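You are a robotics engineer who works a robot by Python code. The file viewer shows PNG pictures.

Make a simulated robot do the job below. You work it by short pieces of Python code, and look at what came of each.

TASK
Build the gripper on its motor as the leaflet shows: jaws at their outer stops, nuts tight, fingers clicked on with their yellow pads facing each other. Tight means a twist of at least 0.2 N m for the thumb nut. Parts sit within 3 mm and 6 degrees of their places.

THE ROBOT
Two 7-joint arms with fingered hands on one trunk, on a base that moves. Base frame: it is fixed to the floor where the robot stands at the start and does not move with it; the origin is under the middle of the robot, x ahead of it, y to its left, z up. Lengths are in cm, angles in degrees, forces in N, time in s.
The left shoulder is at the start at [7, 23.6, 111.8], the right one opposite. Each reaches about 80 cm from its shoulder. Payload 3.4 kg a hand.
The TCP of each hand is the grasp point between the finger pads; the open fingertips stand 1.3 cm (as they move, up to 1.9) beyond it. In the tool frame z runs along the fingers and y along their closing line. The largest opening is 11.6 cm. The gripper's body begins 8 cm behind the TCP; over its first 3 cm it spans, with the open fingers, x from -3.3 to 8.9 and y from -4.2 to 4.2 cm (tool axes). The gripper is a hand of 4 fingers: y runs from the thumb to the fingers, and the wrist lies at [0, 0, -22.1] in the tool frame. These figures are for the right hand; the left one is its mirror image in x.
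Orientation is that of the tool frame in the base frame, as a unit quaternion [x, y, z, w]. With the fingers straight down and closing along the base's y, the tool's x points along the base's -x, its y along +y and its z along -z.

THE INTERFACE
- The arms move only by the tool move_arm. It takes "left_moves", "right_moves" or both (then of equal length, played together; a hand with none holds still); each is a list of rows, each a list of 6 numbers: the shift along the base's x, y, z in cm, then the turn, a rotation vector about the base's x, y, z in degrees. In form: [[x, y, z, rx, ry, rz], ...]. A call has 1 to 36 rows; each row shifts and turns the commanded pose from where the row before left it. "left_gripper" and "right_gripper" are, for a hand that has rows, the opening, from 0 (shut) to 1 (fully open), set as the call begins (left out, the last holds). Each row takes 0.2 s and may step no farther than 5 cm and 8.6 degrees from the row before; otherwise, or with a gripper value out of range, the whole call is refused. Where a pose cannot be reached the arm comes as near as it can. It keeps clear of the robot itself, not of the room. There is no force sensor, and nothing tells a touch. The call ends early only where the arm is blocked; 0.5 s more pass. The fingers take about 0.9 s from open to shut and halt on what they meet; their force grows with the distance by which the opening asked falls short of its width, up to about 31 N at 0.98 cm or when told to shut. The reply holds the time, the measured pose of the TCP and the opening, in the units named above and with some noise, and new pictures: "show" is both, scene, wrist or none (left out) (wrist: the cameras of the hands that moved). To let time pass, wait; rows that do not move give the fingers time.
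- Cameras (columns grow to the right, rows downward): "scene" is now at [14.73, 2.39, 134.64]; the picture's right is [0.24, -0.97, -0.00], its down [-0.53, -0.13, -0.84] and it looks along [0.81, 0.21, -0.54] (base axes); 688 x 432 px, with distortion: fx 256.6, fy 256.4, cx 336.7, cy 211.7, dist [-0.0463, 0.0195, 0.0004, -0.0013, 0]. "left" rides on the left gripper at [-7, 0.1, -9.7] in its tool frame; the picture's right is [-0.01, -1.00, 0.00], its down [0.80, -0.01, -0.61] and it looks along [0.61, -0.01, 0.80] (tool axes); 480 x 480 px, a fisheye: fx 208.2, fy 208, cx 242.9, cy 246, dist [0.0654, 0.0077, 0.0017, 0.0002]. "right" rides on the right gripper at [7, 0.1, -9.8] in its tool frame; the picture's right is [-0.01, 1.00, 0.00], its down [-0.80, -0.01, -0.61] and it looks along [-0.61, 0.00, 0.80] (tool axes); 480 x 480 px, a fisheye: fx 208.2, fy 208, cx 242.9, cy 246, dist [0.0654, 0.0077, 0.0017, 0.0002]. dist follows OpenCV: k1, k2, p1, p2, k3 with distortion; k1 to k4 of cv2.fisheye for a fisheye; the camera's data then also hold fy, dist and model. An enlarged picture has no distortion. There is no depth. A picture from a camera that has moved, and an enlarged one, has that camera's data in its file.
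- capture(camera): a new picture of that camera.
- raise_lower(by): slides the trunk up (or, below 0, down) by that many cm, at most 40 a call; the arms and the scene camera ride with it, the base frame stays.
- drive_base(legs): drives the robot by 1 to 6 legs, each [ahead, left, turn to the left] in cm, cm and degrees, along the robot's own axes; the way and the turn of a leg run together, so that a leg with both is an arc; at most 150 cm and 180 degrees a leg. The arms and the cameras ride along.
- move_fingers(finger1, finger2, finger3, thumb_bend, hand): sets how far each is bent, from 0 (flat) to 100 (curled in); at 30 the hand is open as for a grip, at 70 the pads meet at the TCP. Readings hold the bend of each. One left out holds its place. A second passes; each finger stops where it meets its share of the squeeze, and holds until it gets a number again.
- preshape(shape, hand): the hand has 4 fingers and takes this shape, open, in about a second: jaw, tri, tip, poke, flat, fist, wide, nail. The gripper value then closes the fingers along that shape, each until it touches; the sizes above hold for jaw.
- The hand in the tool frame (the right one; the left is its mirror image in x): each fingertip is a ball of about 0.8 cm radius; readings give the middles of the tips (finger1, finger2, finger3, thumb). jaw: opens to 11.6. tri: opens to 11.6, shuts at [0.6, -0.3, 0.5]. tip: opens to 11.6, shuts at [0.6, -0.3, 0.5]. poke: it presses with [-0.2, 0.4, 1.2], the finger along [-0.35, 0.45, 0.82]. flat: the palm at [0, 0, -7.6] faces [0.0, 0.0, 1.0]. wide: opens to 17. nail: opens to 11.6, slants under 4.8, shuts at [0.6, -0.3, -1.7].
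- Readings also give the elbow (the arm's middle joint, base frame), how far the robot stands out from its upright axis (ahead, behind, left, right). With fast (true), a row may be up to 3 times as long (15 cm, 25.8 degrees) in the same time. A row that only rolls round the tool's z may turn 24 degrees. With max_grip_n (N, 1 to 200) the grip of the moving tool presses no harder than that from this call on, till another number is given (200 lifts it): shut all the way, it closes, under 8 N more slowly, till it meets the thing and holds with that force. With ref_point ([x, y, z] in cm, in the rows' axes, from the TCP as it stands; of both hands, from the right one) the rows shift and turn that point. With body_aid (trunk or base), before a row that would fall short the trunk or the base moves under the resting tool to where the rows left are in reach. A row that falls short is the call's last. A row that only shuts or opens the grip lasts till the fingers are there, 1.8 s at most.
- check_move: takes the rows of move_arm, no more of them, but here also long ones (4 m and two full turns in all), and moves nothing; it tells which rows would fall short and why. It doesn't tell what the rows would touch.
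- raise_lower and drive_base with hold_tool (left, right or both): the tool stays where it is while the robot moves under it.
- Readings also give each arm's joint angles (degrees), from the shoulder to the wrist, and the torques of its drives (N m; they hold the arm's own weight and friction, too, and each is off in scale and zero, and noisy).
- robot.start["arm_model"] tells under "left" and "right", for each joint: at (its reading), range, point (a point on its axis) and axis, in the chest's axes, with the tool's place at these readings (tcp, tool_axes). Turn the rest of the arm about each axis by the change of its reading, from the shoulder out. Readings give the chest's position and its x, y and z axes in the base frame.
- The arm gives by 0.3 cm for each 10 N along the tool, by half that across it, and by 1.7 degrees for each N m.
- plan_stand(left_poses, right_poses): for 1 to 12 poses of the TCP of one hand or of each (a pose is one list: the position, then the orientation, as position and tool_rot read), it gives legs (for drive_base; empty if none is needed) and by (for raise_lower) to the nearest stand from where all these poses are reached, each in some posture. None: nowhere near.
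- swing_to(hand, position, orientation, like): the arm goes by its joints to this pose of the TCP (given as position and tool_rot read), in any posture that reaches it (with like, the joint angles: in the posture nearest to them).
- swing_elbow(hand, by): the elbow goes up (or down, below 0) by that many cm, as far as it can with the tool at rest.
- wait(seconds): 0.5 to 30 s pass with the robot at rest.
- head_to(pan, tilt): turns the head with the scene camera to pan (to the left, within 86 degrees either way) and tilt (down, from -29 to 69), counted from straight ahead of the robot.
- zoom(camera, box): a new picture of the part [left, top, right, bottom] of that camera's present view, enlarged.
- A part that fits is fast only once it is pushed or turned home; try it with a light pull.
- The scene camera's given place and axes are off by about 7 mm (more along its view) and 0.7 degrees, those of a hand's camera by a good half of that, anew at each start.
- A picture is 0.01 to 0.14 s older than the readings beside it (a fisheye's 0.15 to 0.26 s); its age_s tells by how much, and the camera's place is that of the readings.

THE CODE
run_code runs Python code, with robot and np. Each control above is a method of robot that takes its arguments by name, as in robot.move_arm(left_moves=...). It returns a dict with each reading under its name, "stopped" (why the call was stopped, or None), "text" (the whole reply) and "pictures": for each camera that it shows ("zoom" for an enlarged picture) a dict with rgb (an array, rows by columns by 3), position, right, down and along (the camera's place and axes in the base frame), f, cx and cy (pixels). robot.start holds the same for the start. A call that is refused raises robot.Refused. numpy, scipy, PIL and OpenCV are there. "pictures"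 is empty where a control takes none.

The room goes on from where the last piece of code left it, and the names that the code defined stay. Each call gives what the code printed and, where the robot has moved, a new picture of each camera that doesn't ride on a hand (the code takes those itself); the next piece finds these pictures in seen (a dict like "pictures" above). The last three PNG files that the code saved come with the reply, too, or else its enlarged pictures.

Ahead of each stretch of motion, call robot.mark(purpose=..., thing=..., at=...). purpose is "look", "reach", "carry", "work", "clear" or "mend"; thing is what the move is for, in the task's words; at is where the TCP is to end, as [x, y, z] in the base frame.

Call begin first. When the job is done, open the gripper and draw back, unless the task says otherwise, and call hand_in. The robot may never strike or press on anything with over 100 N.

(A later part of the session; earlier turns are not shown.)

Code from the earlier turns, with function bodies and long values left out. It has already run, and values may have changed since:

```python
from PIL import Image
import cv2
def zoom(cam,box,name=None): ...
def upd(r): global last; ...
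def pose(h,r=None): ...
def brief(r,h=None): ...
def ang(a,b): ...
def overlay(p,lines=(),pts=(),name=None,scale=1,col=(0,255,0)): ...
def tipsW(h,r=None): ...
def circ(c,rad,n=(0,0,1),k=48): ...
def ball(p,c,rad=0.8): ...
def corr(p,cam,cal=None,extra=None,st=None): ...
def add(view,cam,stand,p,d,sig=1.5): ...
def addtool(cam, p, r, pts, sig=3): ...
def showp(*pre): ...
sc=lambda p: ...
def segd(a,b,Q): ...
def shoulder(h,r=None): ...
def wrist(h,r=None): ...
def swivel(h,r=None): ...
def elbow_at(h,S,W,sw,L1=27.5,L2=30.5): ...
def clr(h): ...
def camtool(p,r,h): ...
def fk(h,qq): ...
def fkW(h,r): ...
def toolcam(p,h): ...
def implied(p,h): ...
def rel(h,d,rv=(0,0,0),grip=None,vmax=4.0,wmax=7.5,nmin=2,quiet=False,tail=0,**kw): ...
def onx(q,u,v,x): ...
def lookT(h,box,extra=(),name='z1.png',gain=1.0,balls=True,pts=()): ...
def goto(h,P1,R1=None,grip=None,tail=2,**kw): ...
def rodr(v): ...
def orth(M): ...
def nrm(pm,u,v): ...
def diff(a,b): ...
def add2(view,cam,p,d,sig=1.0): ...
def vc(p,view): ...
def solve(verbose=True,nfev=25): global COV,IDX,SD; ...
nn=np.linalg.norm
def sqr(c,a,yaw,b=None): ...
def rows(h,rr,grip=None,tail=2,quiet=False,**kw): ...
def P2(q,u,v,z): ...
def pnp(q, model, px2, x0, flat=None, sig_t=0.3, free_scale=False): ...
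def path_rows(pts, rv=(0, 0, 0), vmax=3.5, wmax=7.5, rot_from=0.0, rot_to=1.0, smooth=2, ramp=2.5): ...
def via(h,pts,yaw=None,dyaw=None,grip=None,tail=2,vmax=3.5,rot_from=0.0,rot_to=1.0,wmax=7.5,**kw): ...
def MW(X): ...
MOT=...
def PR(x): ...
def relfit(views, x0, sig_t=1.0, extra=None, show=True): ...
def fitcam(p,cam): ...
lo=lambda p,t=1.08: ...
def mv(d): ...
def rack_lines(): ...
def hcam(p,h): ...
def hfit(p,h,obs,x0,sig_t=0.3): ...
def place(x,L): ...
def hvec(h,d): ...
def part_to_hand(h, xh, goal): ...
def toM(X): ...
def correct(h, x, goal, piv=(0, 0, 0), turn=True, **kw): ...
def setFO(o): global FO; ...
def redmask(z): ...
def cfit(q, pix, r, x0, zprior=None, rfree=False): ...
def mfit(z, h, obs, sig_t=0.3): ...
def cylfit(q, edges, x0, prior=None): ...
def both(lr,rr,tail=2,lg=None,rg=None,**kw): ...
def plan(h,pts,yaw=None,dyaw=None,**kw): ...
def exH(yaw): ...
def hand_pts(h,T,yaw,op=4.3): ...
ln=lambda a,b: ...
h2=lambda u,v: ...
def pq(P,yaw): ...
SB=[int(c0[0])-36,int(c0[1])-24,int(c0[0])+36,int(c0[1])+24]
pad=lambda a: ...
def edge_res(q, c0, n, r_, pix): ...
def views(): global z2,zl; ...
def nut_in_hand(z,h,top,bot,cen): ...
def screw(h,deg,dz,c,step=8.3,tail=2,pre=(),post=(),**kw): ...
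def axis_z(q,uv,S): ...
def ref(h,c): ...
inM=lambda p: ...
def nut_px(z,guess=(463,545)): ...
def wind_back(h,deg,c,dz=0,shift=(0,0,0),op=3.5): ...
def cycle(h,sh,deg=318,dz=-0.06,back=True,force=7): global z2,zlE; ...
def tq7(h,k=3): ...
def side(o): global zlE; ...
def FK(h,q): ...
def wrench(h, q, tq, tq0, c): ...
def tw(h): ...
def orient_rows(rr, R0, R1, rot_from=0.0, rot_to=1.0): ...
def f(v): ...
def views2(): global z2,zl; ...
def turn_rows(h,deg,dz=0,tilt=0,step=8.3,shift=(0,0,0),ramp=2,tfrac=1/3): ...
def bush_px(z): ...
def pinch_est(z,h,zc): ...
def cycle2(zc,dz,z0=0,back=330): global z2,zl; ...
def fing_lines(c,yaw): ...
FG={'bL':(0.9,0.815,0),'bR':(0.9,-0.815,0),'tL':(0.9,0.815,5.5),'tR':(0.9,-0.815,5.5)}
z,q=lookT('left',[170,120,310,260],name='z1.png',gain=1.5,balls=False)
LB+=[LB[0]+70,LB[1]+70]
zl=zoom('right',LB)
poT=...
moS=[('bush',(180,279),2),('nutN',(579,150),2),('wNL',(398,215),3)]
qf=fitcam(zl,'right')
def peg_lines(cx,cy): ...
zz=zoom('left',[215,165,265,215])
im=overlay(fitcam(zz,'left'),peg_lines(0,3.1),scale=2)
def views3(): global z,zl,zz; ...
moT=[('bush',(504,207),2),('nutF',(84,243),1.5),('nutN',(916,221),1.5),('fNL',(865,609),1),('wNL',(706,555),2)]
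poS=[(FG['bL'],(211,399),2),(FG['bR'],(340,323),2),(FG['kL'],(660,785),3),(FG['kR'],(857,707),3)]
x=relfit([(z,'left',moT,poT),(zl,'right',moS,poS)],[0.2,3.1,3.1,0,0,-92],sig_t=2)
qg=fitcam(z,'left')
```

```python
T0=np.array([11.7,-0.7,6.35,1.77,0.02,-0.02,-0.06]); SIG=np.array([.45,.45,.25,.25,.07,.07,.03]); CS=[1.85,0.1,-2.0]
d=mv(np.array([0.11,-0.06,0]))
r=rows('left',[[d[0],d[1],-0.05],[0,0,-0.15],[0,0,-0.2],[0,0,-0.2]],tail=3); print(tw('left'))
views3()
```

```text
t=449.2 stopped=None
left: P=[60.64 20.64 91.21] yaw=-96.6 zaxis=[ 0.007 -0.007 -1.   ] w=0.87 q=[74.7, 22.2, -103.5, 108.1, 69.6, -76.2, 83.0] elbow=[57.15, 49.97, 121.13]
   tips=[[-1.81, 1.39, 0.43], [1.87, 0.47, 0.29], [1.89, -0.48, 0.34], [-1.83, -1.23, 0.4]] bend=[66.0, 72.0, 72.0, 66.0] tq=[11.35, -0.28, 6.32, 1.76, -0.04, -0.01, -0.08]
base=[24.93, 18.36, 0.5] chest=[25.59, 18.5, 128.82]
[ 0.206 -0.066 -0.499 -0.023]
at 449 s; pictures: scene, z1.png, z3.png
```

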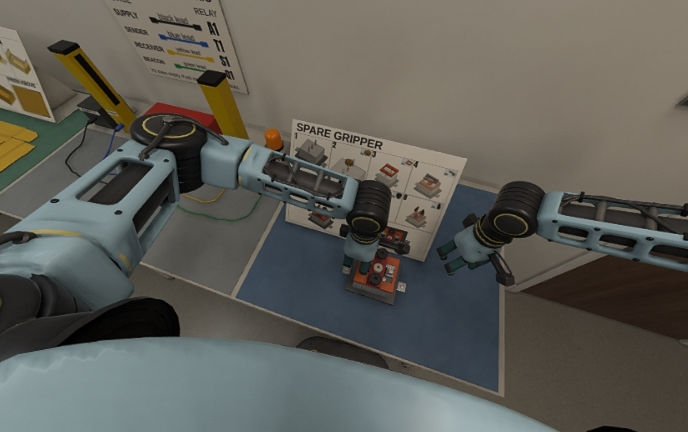

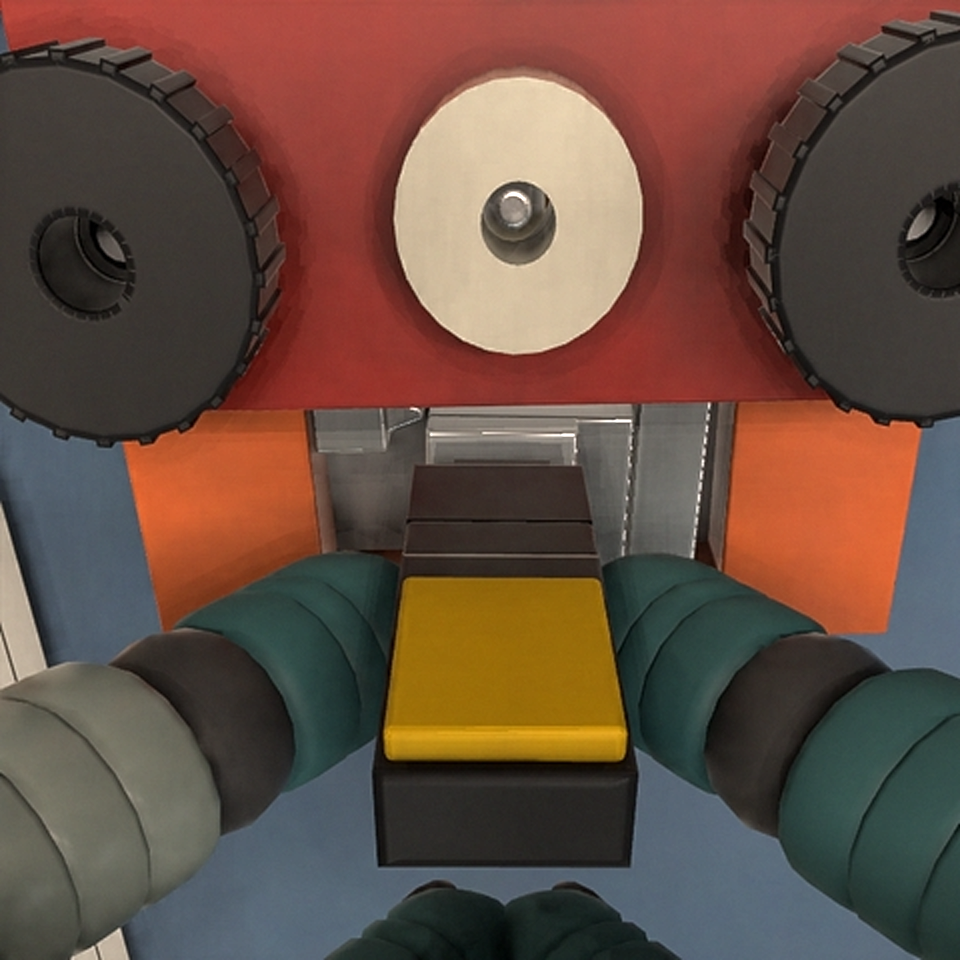

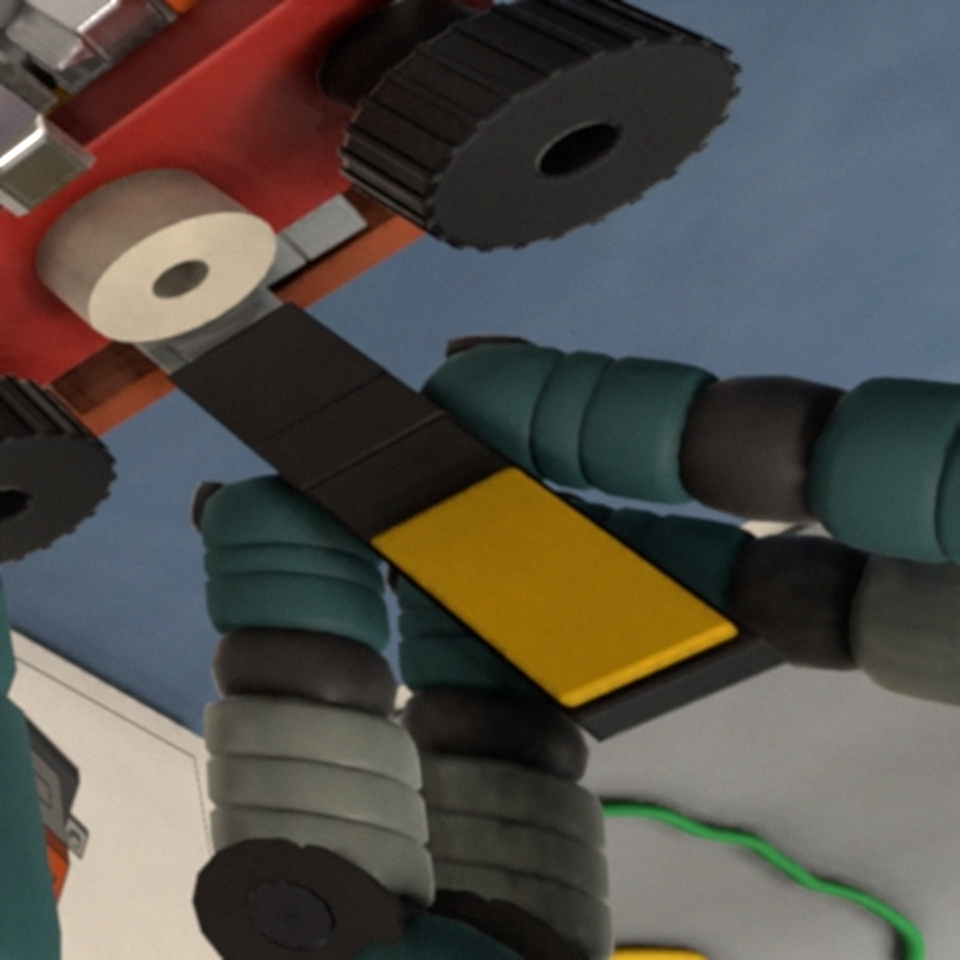

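```python
robot.mark(purpose='work',thing='left gripper finger',at=[60.55,20.65,90.1])
for k,(dz,dx) in enumerate(((-0.5,-0.04),(-0.3,-0.03),(-0.25,0))):
    d=mv(np.array([dx,0,0]))
    r=rows('left',[[d[0]/2,d[1]/2,dz/2],[d[0]/2,d[1]/2,dz/2]],tail=0,max_grip_n=26,quiet=True); w=tw('left'); print(k,pose('left')[0],w)
    if nn(w[:3])>8: break
views3()
```

```text
0 [60.64 20.72 90.67] [ 0.1    0.155 -1.166  0.028]
1 [60.65 20.73 90.22] [-0.497 -0.153 -2.171  0.01 ]
2 [60.68 20.73 90.17] [ 0.63   0.25  -4.542 -0.033]
at 452 s; pictures: scene, z1.png, z3.png
```

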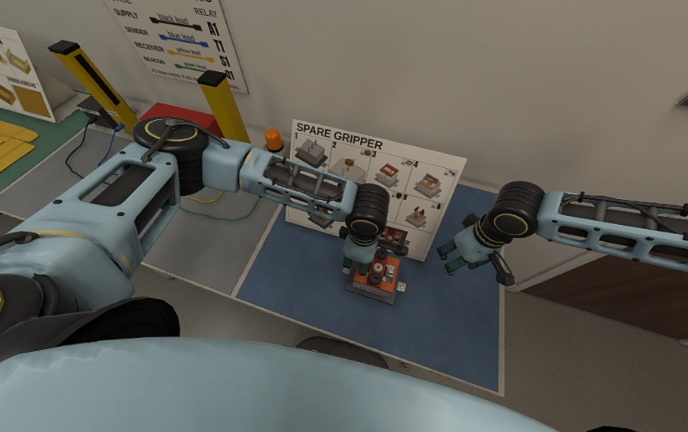

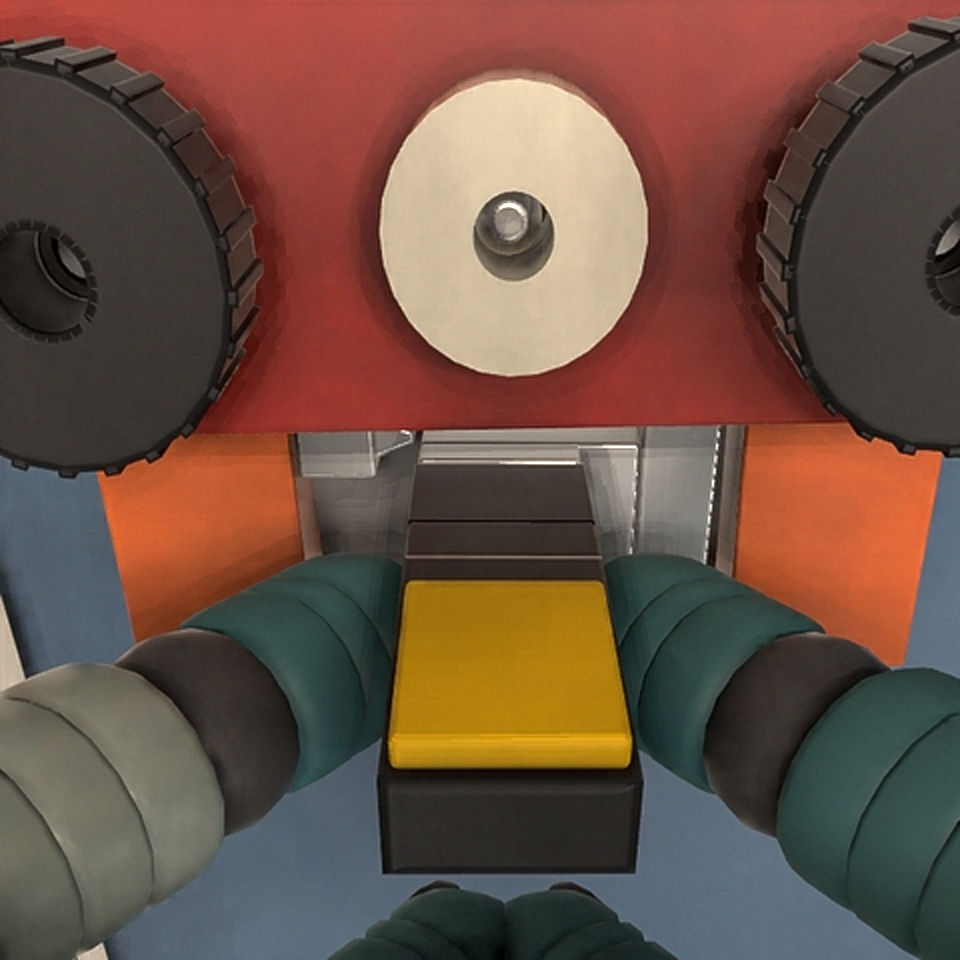

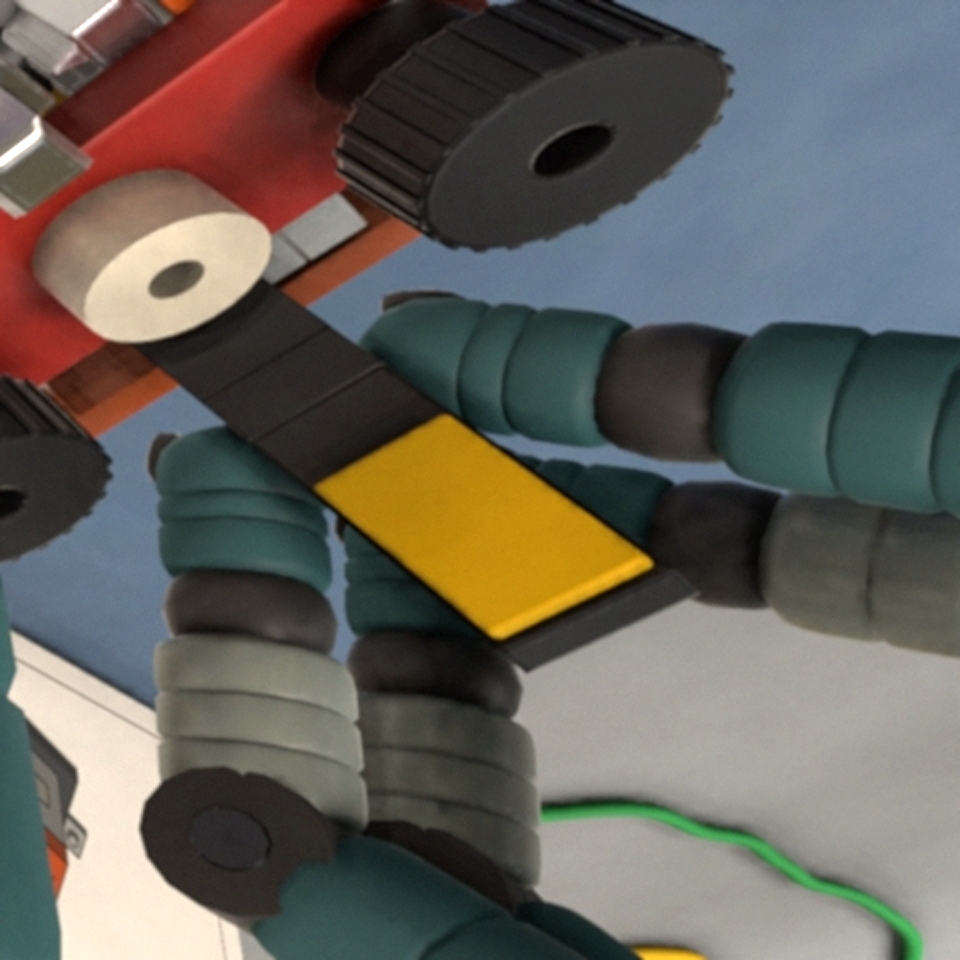

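```python
def fitB(moT,poT,moS,poS,x0): return relfit([(z,'left',moT,poT),(zl,'right',moS,poS)],x0,sig_t=2)
moT=[('bush',(514,236),2),('nutF',(41,280),1.5),('fNL',(905,666),3),((-2.27,1.83,1.08),(747,426),3)]
poT=[(FG['bL'],(414,463)),(FG['bR'],(583,465)),(FG['tL'],(377,775)),(FG['tR'],(644,777)),(FG['kL'],(384,873)),(FG['kR'],(637,874))]
moS=[('bush',(176,279),2),('nutN',(573,150),2),('wNL',(396,215),3)]
poS=[(FG['kL'],(527,671),2),(FG['kR'],(698,593),2)]
x=fitB(moT[:2],poT,moS,poS,[0.2,3.1,1.6,0,0,-92])
zz=zoom('left',[220,170,265,215]); Image.fromarray(np.clip(overlay(zz,scale=2)*1.5,0,255).astype(np.uint8)).save('z1.png')
zs=zoom('scene',SB); Image.fromarray(np.clip(overlay(zs,scale=2)*1.6,0,255).astype(np.uint8)).save('z2.png')
```

```text
left res(2x px) [[-3, -1], [1, 0], [0, 0], [1, 0], [1, 0], [1, -1], [-1, 1], [-1, 0]]
right res(2x px) [[2, 4], [0, -2], [-1, -2], [-1, 1], [0, -1]]
part [  0.222   3.162   1.699   1.184  -0.258 -92.418] +- [0.027 0.027 0.048 0.25  0.295 0.486]
cams [ 0.019 -0.083 -0.009  0.005  0.005 -0.028  0.023 -0.006 -0.018  0.007 -0.001 -0.01 ]
at 452 s; pictures: z1.png, z2.png
```

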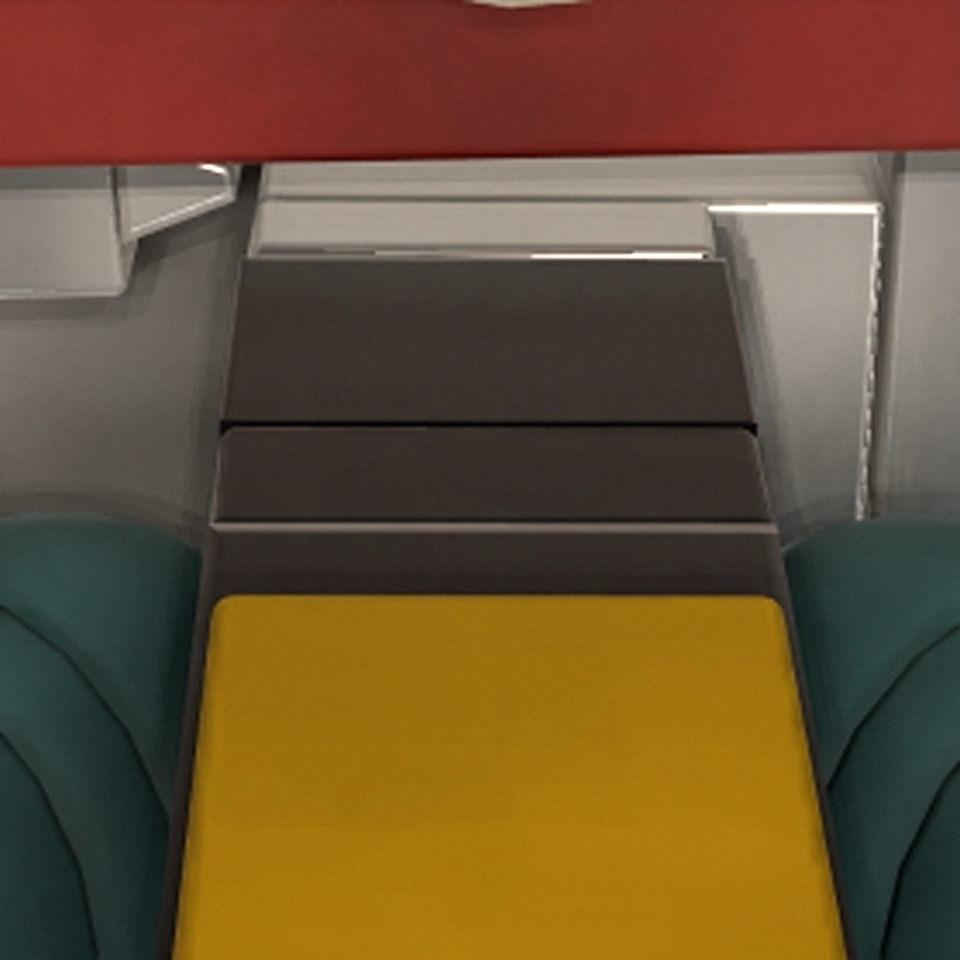

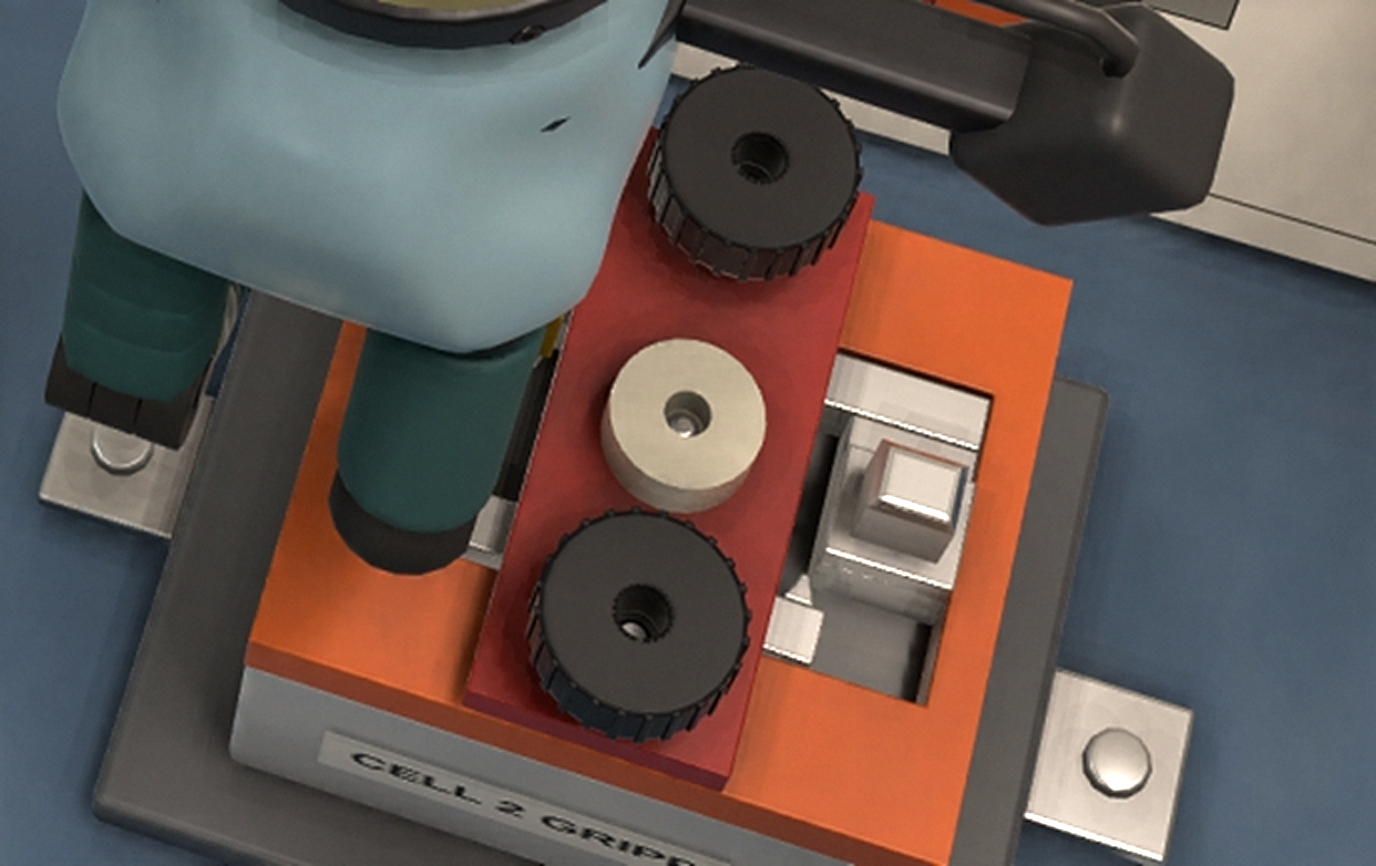

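```python
strips=[zz['rgb'][60:200,90:400]]
for k in range(6):
    r=rows('left',[[0,0,-0.15]],tail=1,max_grip_n=200,quiet=True); w=tw('left'); print(k,pose('left')[0],w)
    zz=zoom('left',[220,170,265,215]); strips.append(zz['rgb'][60:200,90:400])
    if w[2]<-17 or nn(w[:2])>8: break
im=np.vstack(strips); im=cv2.resize(im,None,fx=1.6,fy=1.6,interpolation=cv2.INTER_CUBIC); Image.fromarray(np.clip(im*1.5,0,255).astype(np.uint8)).save('z2.png')
views3()
```

```text
0 [60.6  20.57 90.06] [-0.446 -0.564 -7.847 -0.061]
1 [60.61 20.55 90.03] [  0.041  -2.561 -10.141  -0.047]
2 [60.75 20.56 89.92] [ -0.179  -2.214 -14.321  -0.01 ]
3 [60.75 20.56 89.89] [ -0.49   -2.038 -16.075  -0.011]
4 [60.77 20.56 89.87] [  0.982  -2.028 -19.259  -0.058]
at 454 s; pictures: scene, z2.png, z1.png, z3.png
```

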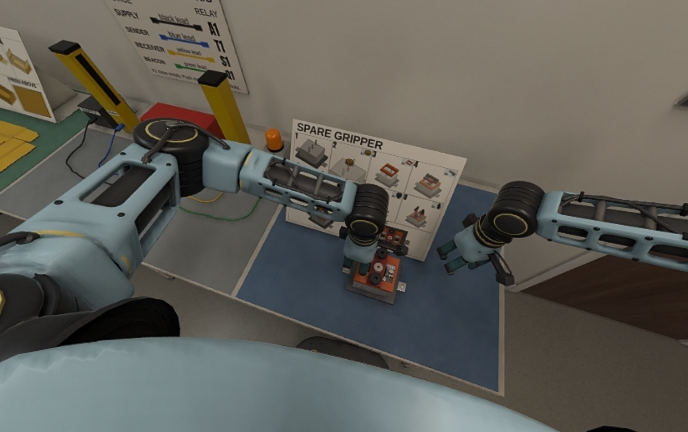

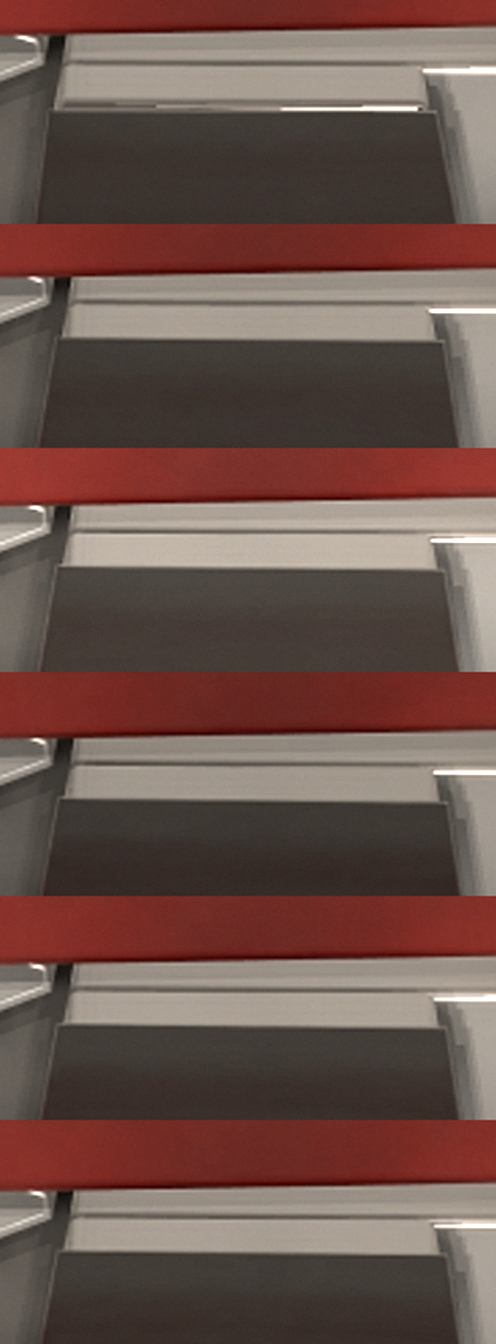

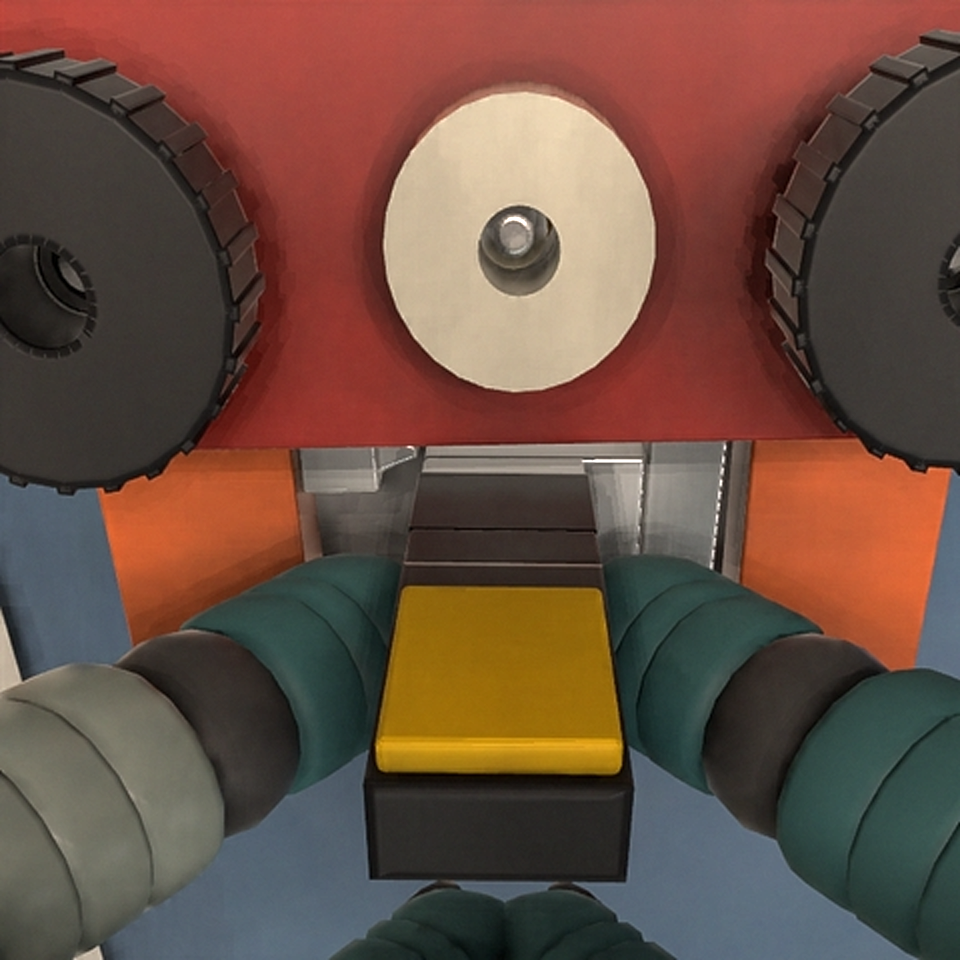

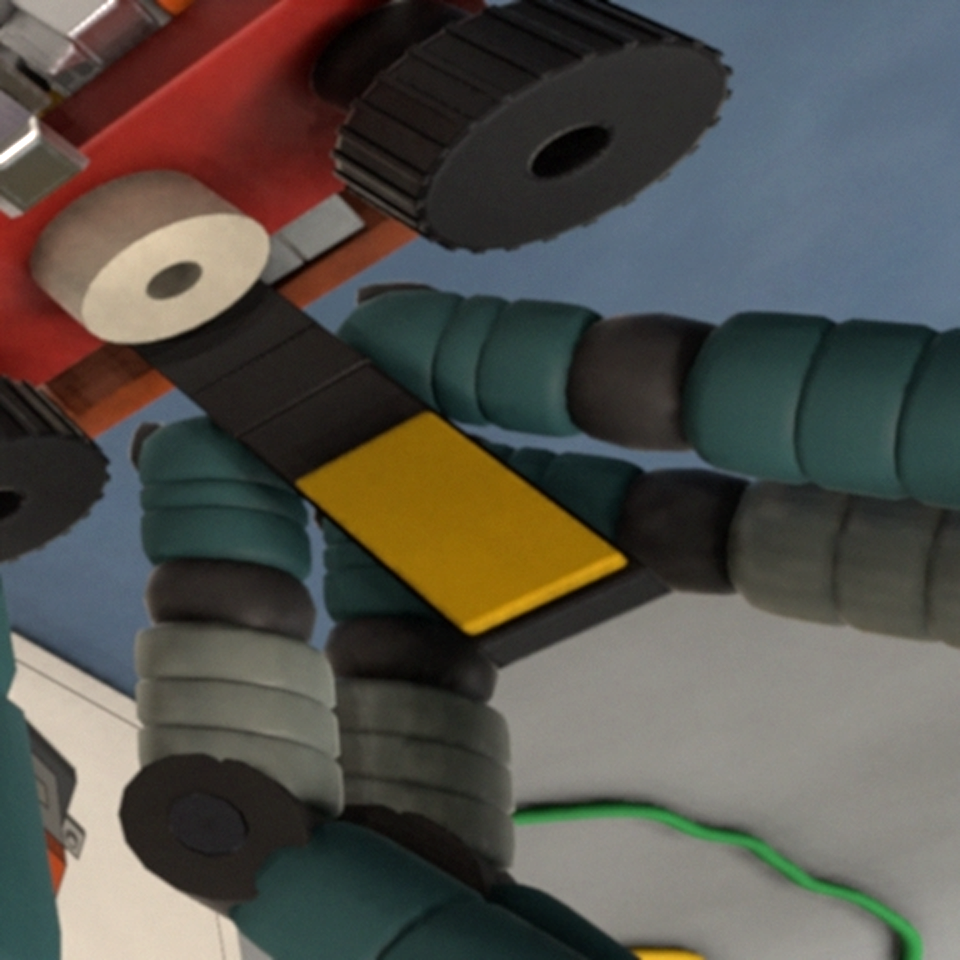

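```python
r=rows('left',[[0,0.03,0.4],[0,0.02,0.4]],tail=1,max_grip_n=26,quiet=True); w=tw('left'); print(pose('left')[0],w)
strips=[]; zz=zoom('left',[220,170,265,215]); strips.append(zz['rgb'][50:200,90:400])
for k in range(4):
    r=rows('left',[[0,0,0.13]],tail=1,quiet=True); w=tw('left'); print(k,pose('left')[0],w)
    zz=zoom('left',[220,170,265,215]); strips.append(zz['rgb'][50:200,90:400])
    if w[2]>3: break
im=np.vstack(strips); im=cv2.resize(im,None,fx=1.6,fy=1.6,interpolation=cv2.INTER_CUBIC); Image.fromarray(np.clip(im*1.5,0,255).astype(np.uint8)).save('z2.png')
views3()
```

```text
[60.71 20.75 90.18] [ 0.609  0.485 -2.508  0.048]
0 [60.72 20.76 90.22] [1.666 1.254 2.193 0.032]
1 [60.8  20.61 90.17] [1.382 0.494 0.701 0.015]
2 [60.61 20.55 90.32] [0.99  1.224 4.197 0.05 ]
at 457 s; pictures: scene, z2.png, z1.png, z3.png
```

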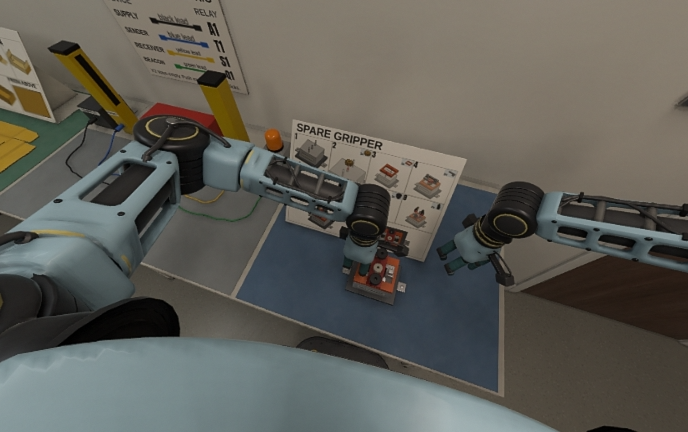

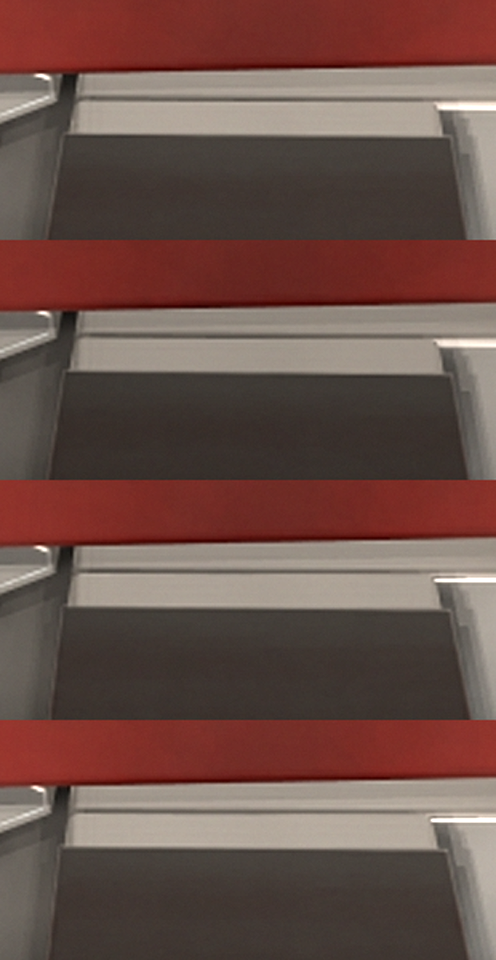

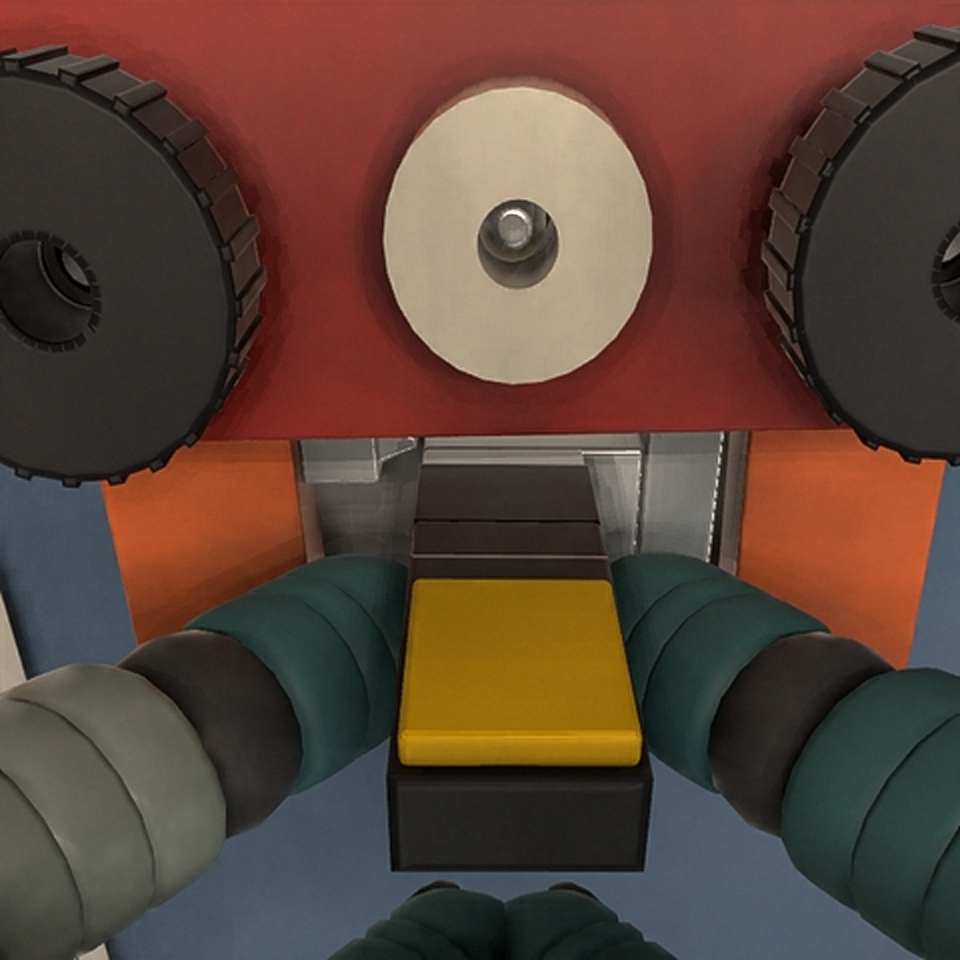

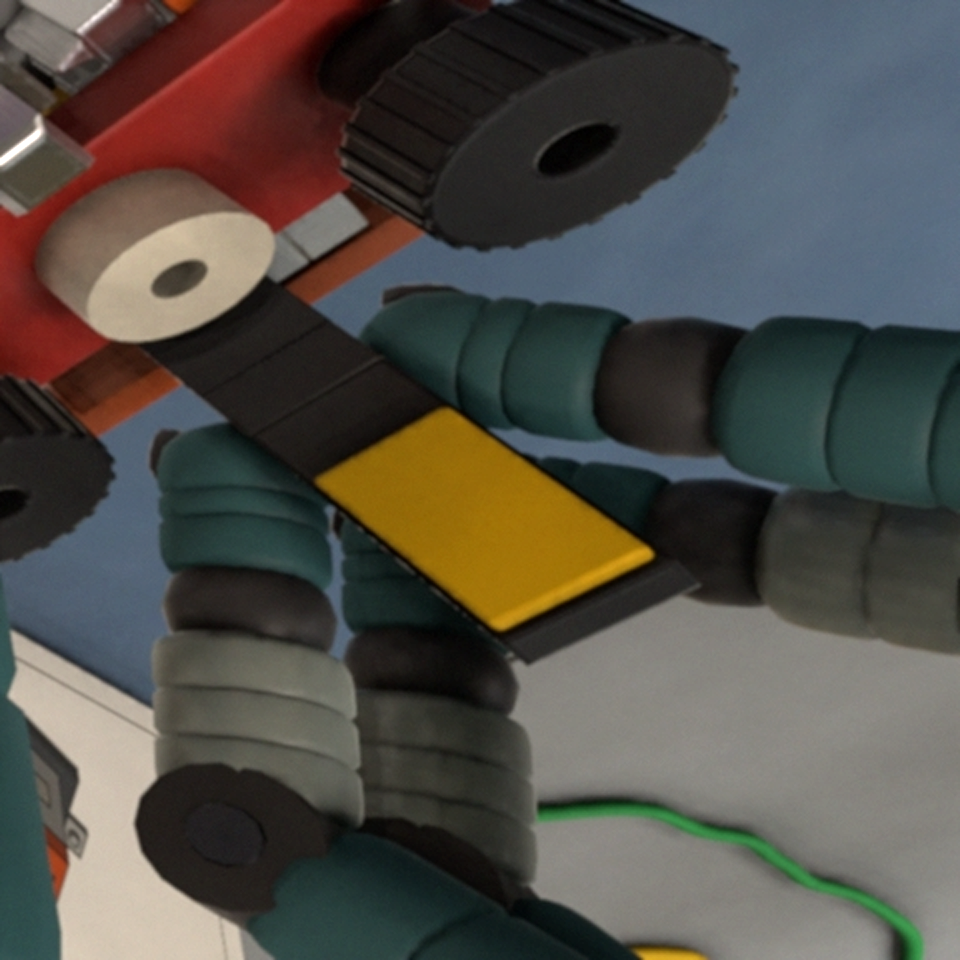

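```python
d=mv(np.array([-0.22,0.03,0]))
r=rows('left',[[0,0,-0.27],[d[0]/2,d[1]/2,0,0,0,1],[d[0]/2,d[1]/2,0,0,0,1]],tail=2,ref_point=ref('left',[1.85,0.1,0]),quiet=True); print(pose('left')[0],tw('left'))
views3()
```

```text
[60.36 20.59 90.22] [-0.747 -0.41  -2.213 -0.002]
at 458 s; pictures: scene, z1.png, z3.png
```

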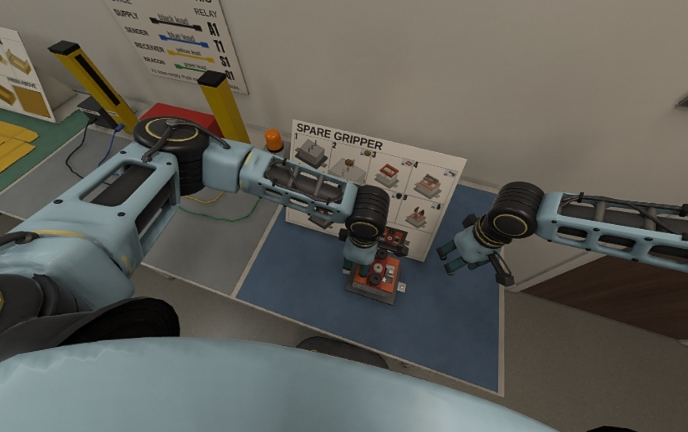

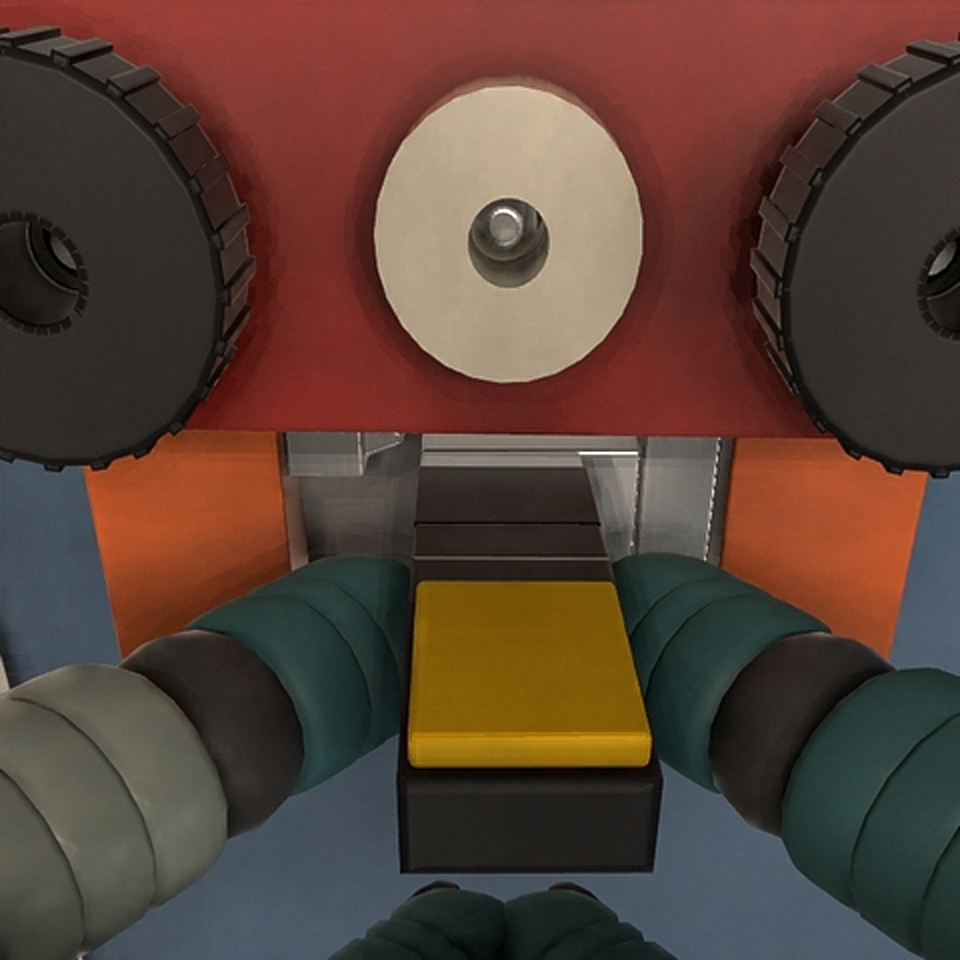

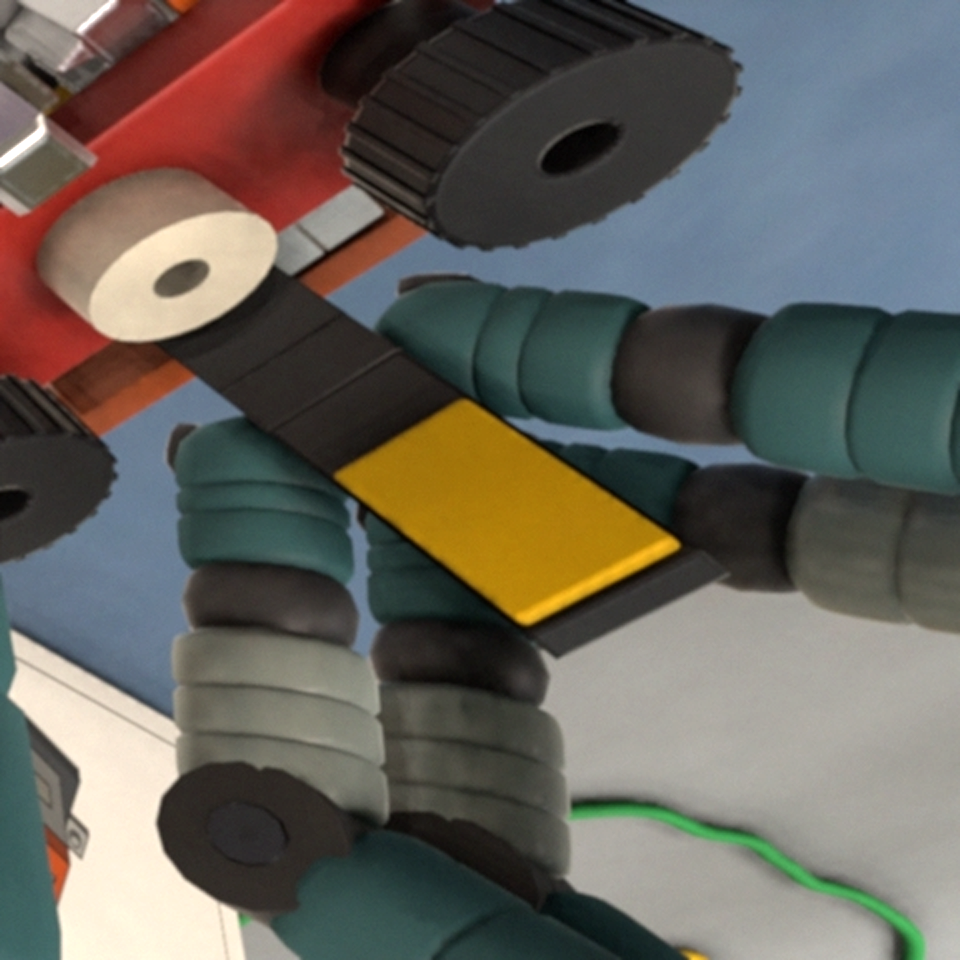

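```python
robot.mark(purpose='clear',thing='left gripper finger',at=[54.0,31.0,94.0])
r=rows('left',[[0,0,0.03]],tail=0,max_grip_n=6,quiet=True)
r=rows('left',[[0,0,0],[0,0,0]],grip=3.4/11.6,tail=0,quiet=True)
z,q=lookT('left',[170,120,310,260],name='z1.png',gain=1.5,balls=False)
FA=np.array([83.16,-10.54,80]); YA=27.2; T=FA+1.9*exH(YA)
robot.mark(purpose='reach',thing='right gripper finger',at=[float(T[0]),float(T[1]),82.6])
P,R=pose('left')
lr=plan('left',[[P[0]+0.3,P[1]+4,92.3],[59,28.5,94],[54,31.1,94]],dyaw=-87,vmax=2.0,rot_from=0.3)
rr=plan('right',[[70,-9,93],[T[0]-6,T[1],89.5]],yaw=YA,vmax=2.0)
n=max(len(lr),len(rr)); pad=lambda a:a+[[0]*6]*(n-len(a)); print(n,robot.check_move(left_moves=pad(lr),right_moves=pad(rr))['text'][:100])
r=both(lr,rr,tail=0,rg=3.4/11.6)
r=upd(robot.drive_base(legs=[[6,0,0]])); brief(r,'left'); brief(r,'right')
z2,q2=lookT('right',[170,110,310,250],name='z2.png',gain=1.6)
zs=zoom('scene',[SB[0],SB[1]+18,SB[2],SB[3]+18]); Image.fromarray(np.clip(overlay(zs,scale=2)*1.5,0,255).astype(np.uint8)).save('z3.png')
```

```text
19 every row is in reach
left fingertips at the last pose, as now bent (base frame): [[52.1, 28.7, 93.6
t=464.3 stopped=None
left: P=[54.15 31.31 93.94] yaw=178.3 zaxis=[-0.01  -0.006 -1.   ] w=3.59 q=[87.7, 45.4, -116.3, 135.2, 68.7, -71.6, 1.5] elbow=[53.08, 60.17, 126.62]
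   tips=[[-1.97, 2.45, 0.37], [1.94, 2.42, 0.39], [1.86, -2.44, 0.41], [-1.88, -2.46, 0.41]] bend=[58.0, 59.0, 58.0, 57.0] tq=[9.51, -0.29, 4.68, 1.25, 0.08, -0.14, -0.06]
base=[24.93, 18.36, 0.5] chest=[25.63, 18.56, 128.72]
t=464.3 stopped=None
right: P=[79.14 -9.76 89.6 ] yaw=27.2 zaxis=[-0.003  0.003 -1.   ] w=3.32 q=[87.7, 41.4, -118.7, 73.7, 97.6, -60.6, -85.9] elbow=[54.65, -21.04, 126.43]
   tips=[[1.95, 2.57, 0.55], [-1.94, 2.5, 0.53], [-1.88, -2.45, 0.44], [1.78, -2.48, 0.51]] bend=[58.0, 59.0, 58.0, 59.0] tq=[12.26, 0.72, 5.24, -0.24, 0.11, -0.1, 0.14]
base=[24.93, 18.36, 0.5] chest=[25.63, 18.56, 128.72]
t=466.2 stopped=None
left: P=[59.93 31.31 94.04] yaw=178.4 zaxis=[-0.012 -0.004 -1.   ] w=3.59 q=[87.8, 45.3, -116.2, 135.1, 68.8, -71.7, 1.5] elbow=[58.52, 60.15, 126.64]
   tips=[[-1.97, 2.45, 0.37], [1.94, 2.42, 0.39], [1.86, -2.44, 0.41], [-1.88, -2.46, 0.41]] bend=[58.0, 59.0, 58.0, 57.0] tq=[9.03, -0.47, 5.07, 1.39, 0.16, 0.0, -0.08]
base=[31.37, 18.76, 0.4] chest=[31.18, 18.6, 128.75]
t=466.2 stopped=None
right: P=[84.82 -9.58 89.54] yaw=27.2 zaxis=[-0.003  0.003 -1.   ] w=3.32 q=[87.7, 41.3, -118.7, 73.6, 97.6, -60.6, -86.0] elbow=[60.18, -21.02, 126.4]
   tips=[[1.95, 2.57, 0.55], [-1.94, 2.5, 0.53], [-1.88, -2.45, 0.44], [1.78, -2.48, 0.51]] bend=[58.0, 59.0, 58.0, 59.0] tq=[11.84, -0.15, 5.33, -0.54, 0.11, -0.11, 0.13]
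base=[31.37, 18.76, 0.4] chest=[31.18, 18.6, 128.75]
at 466 s; pictures: scene, z1.png, z2.png, z3.png
```

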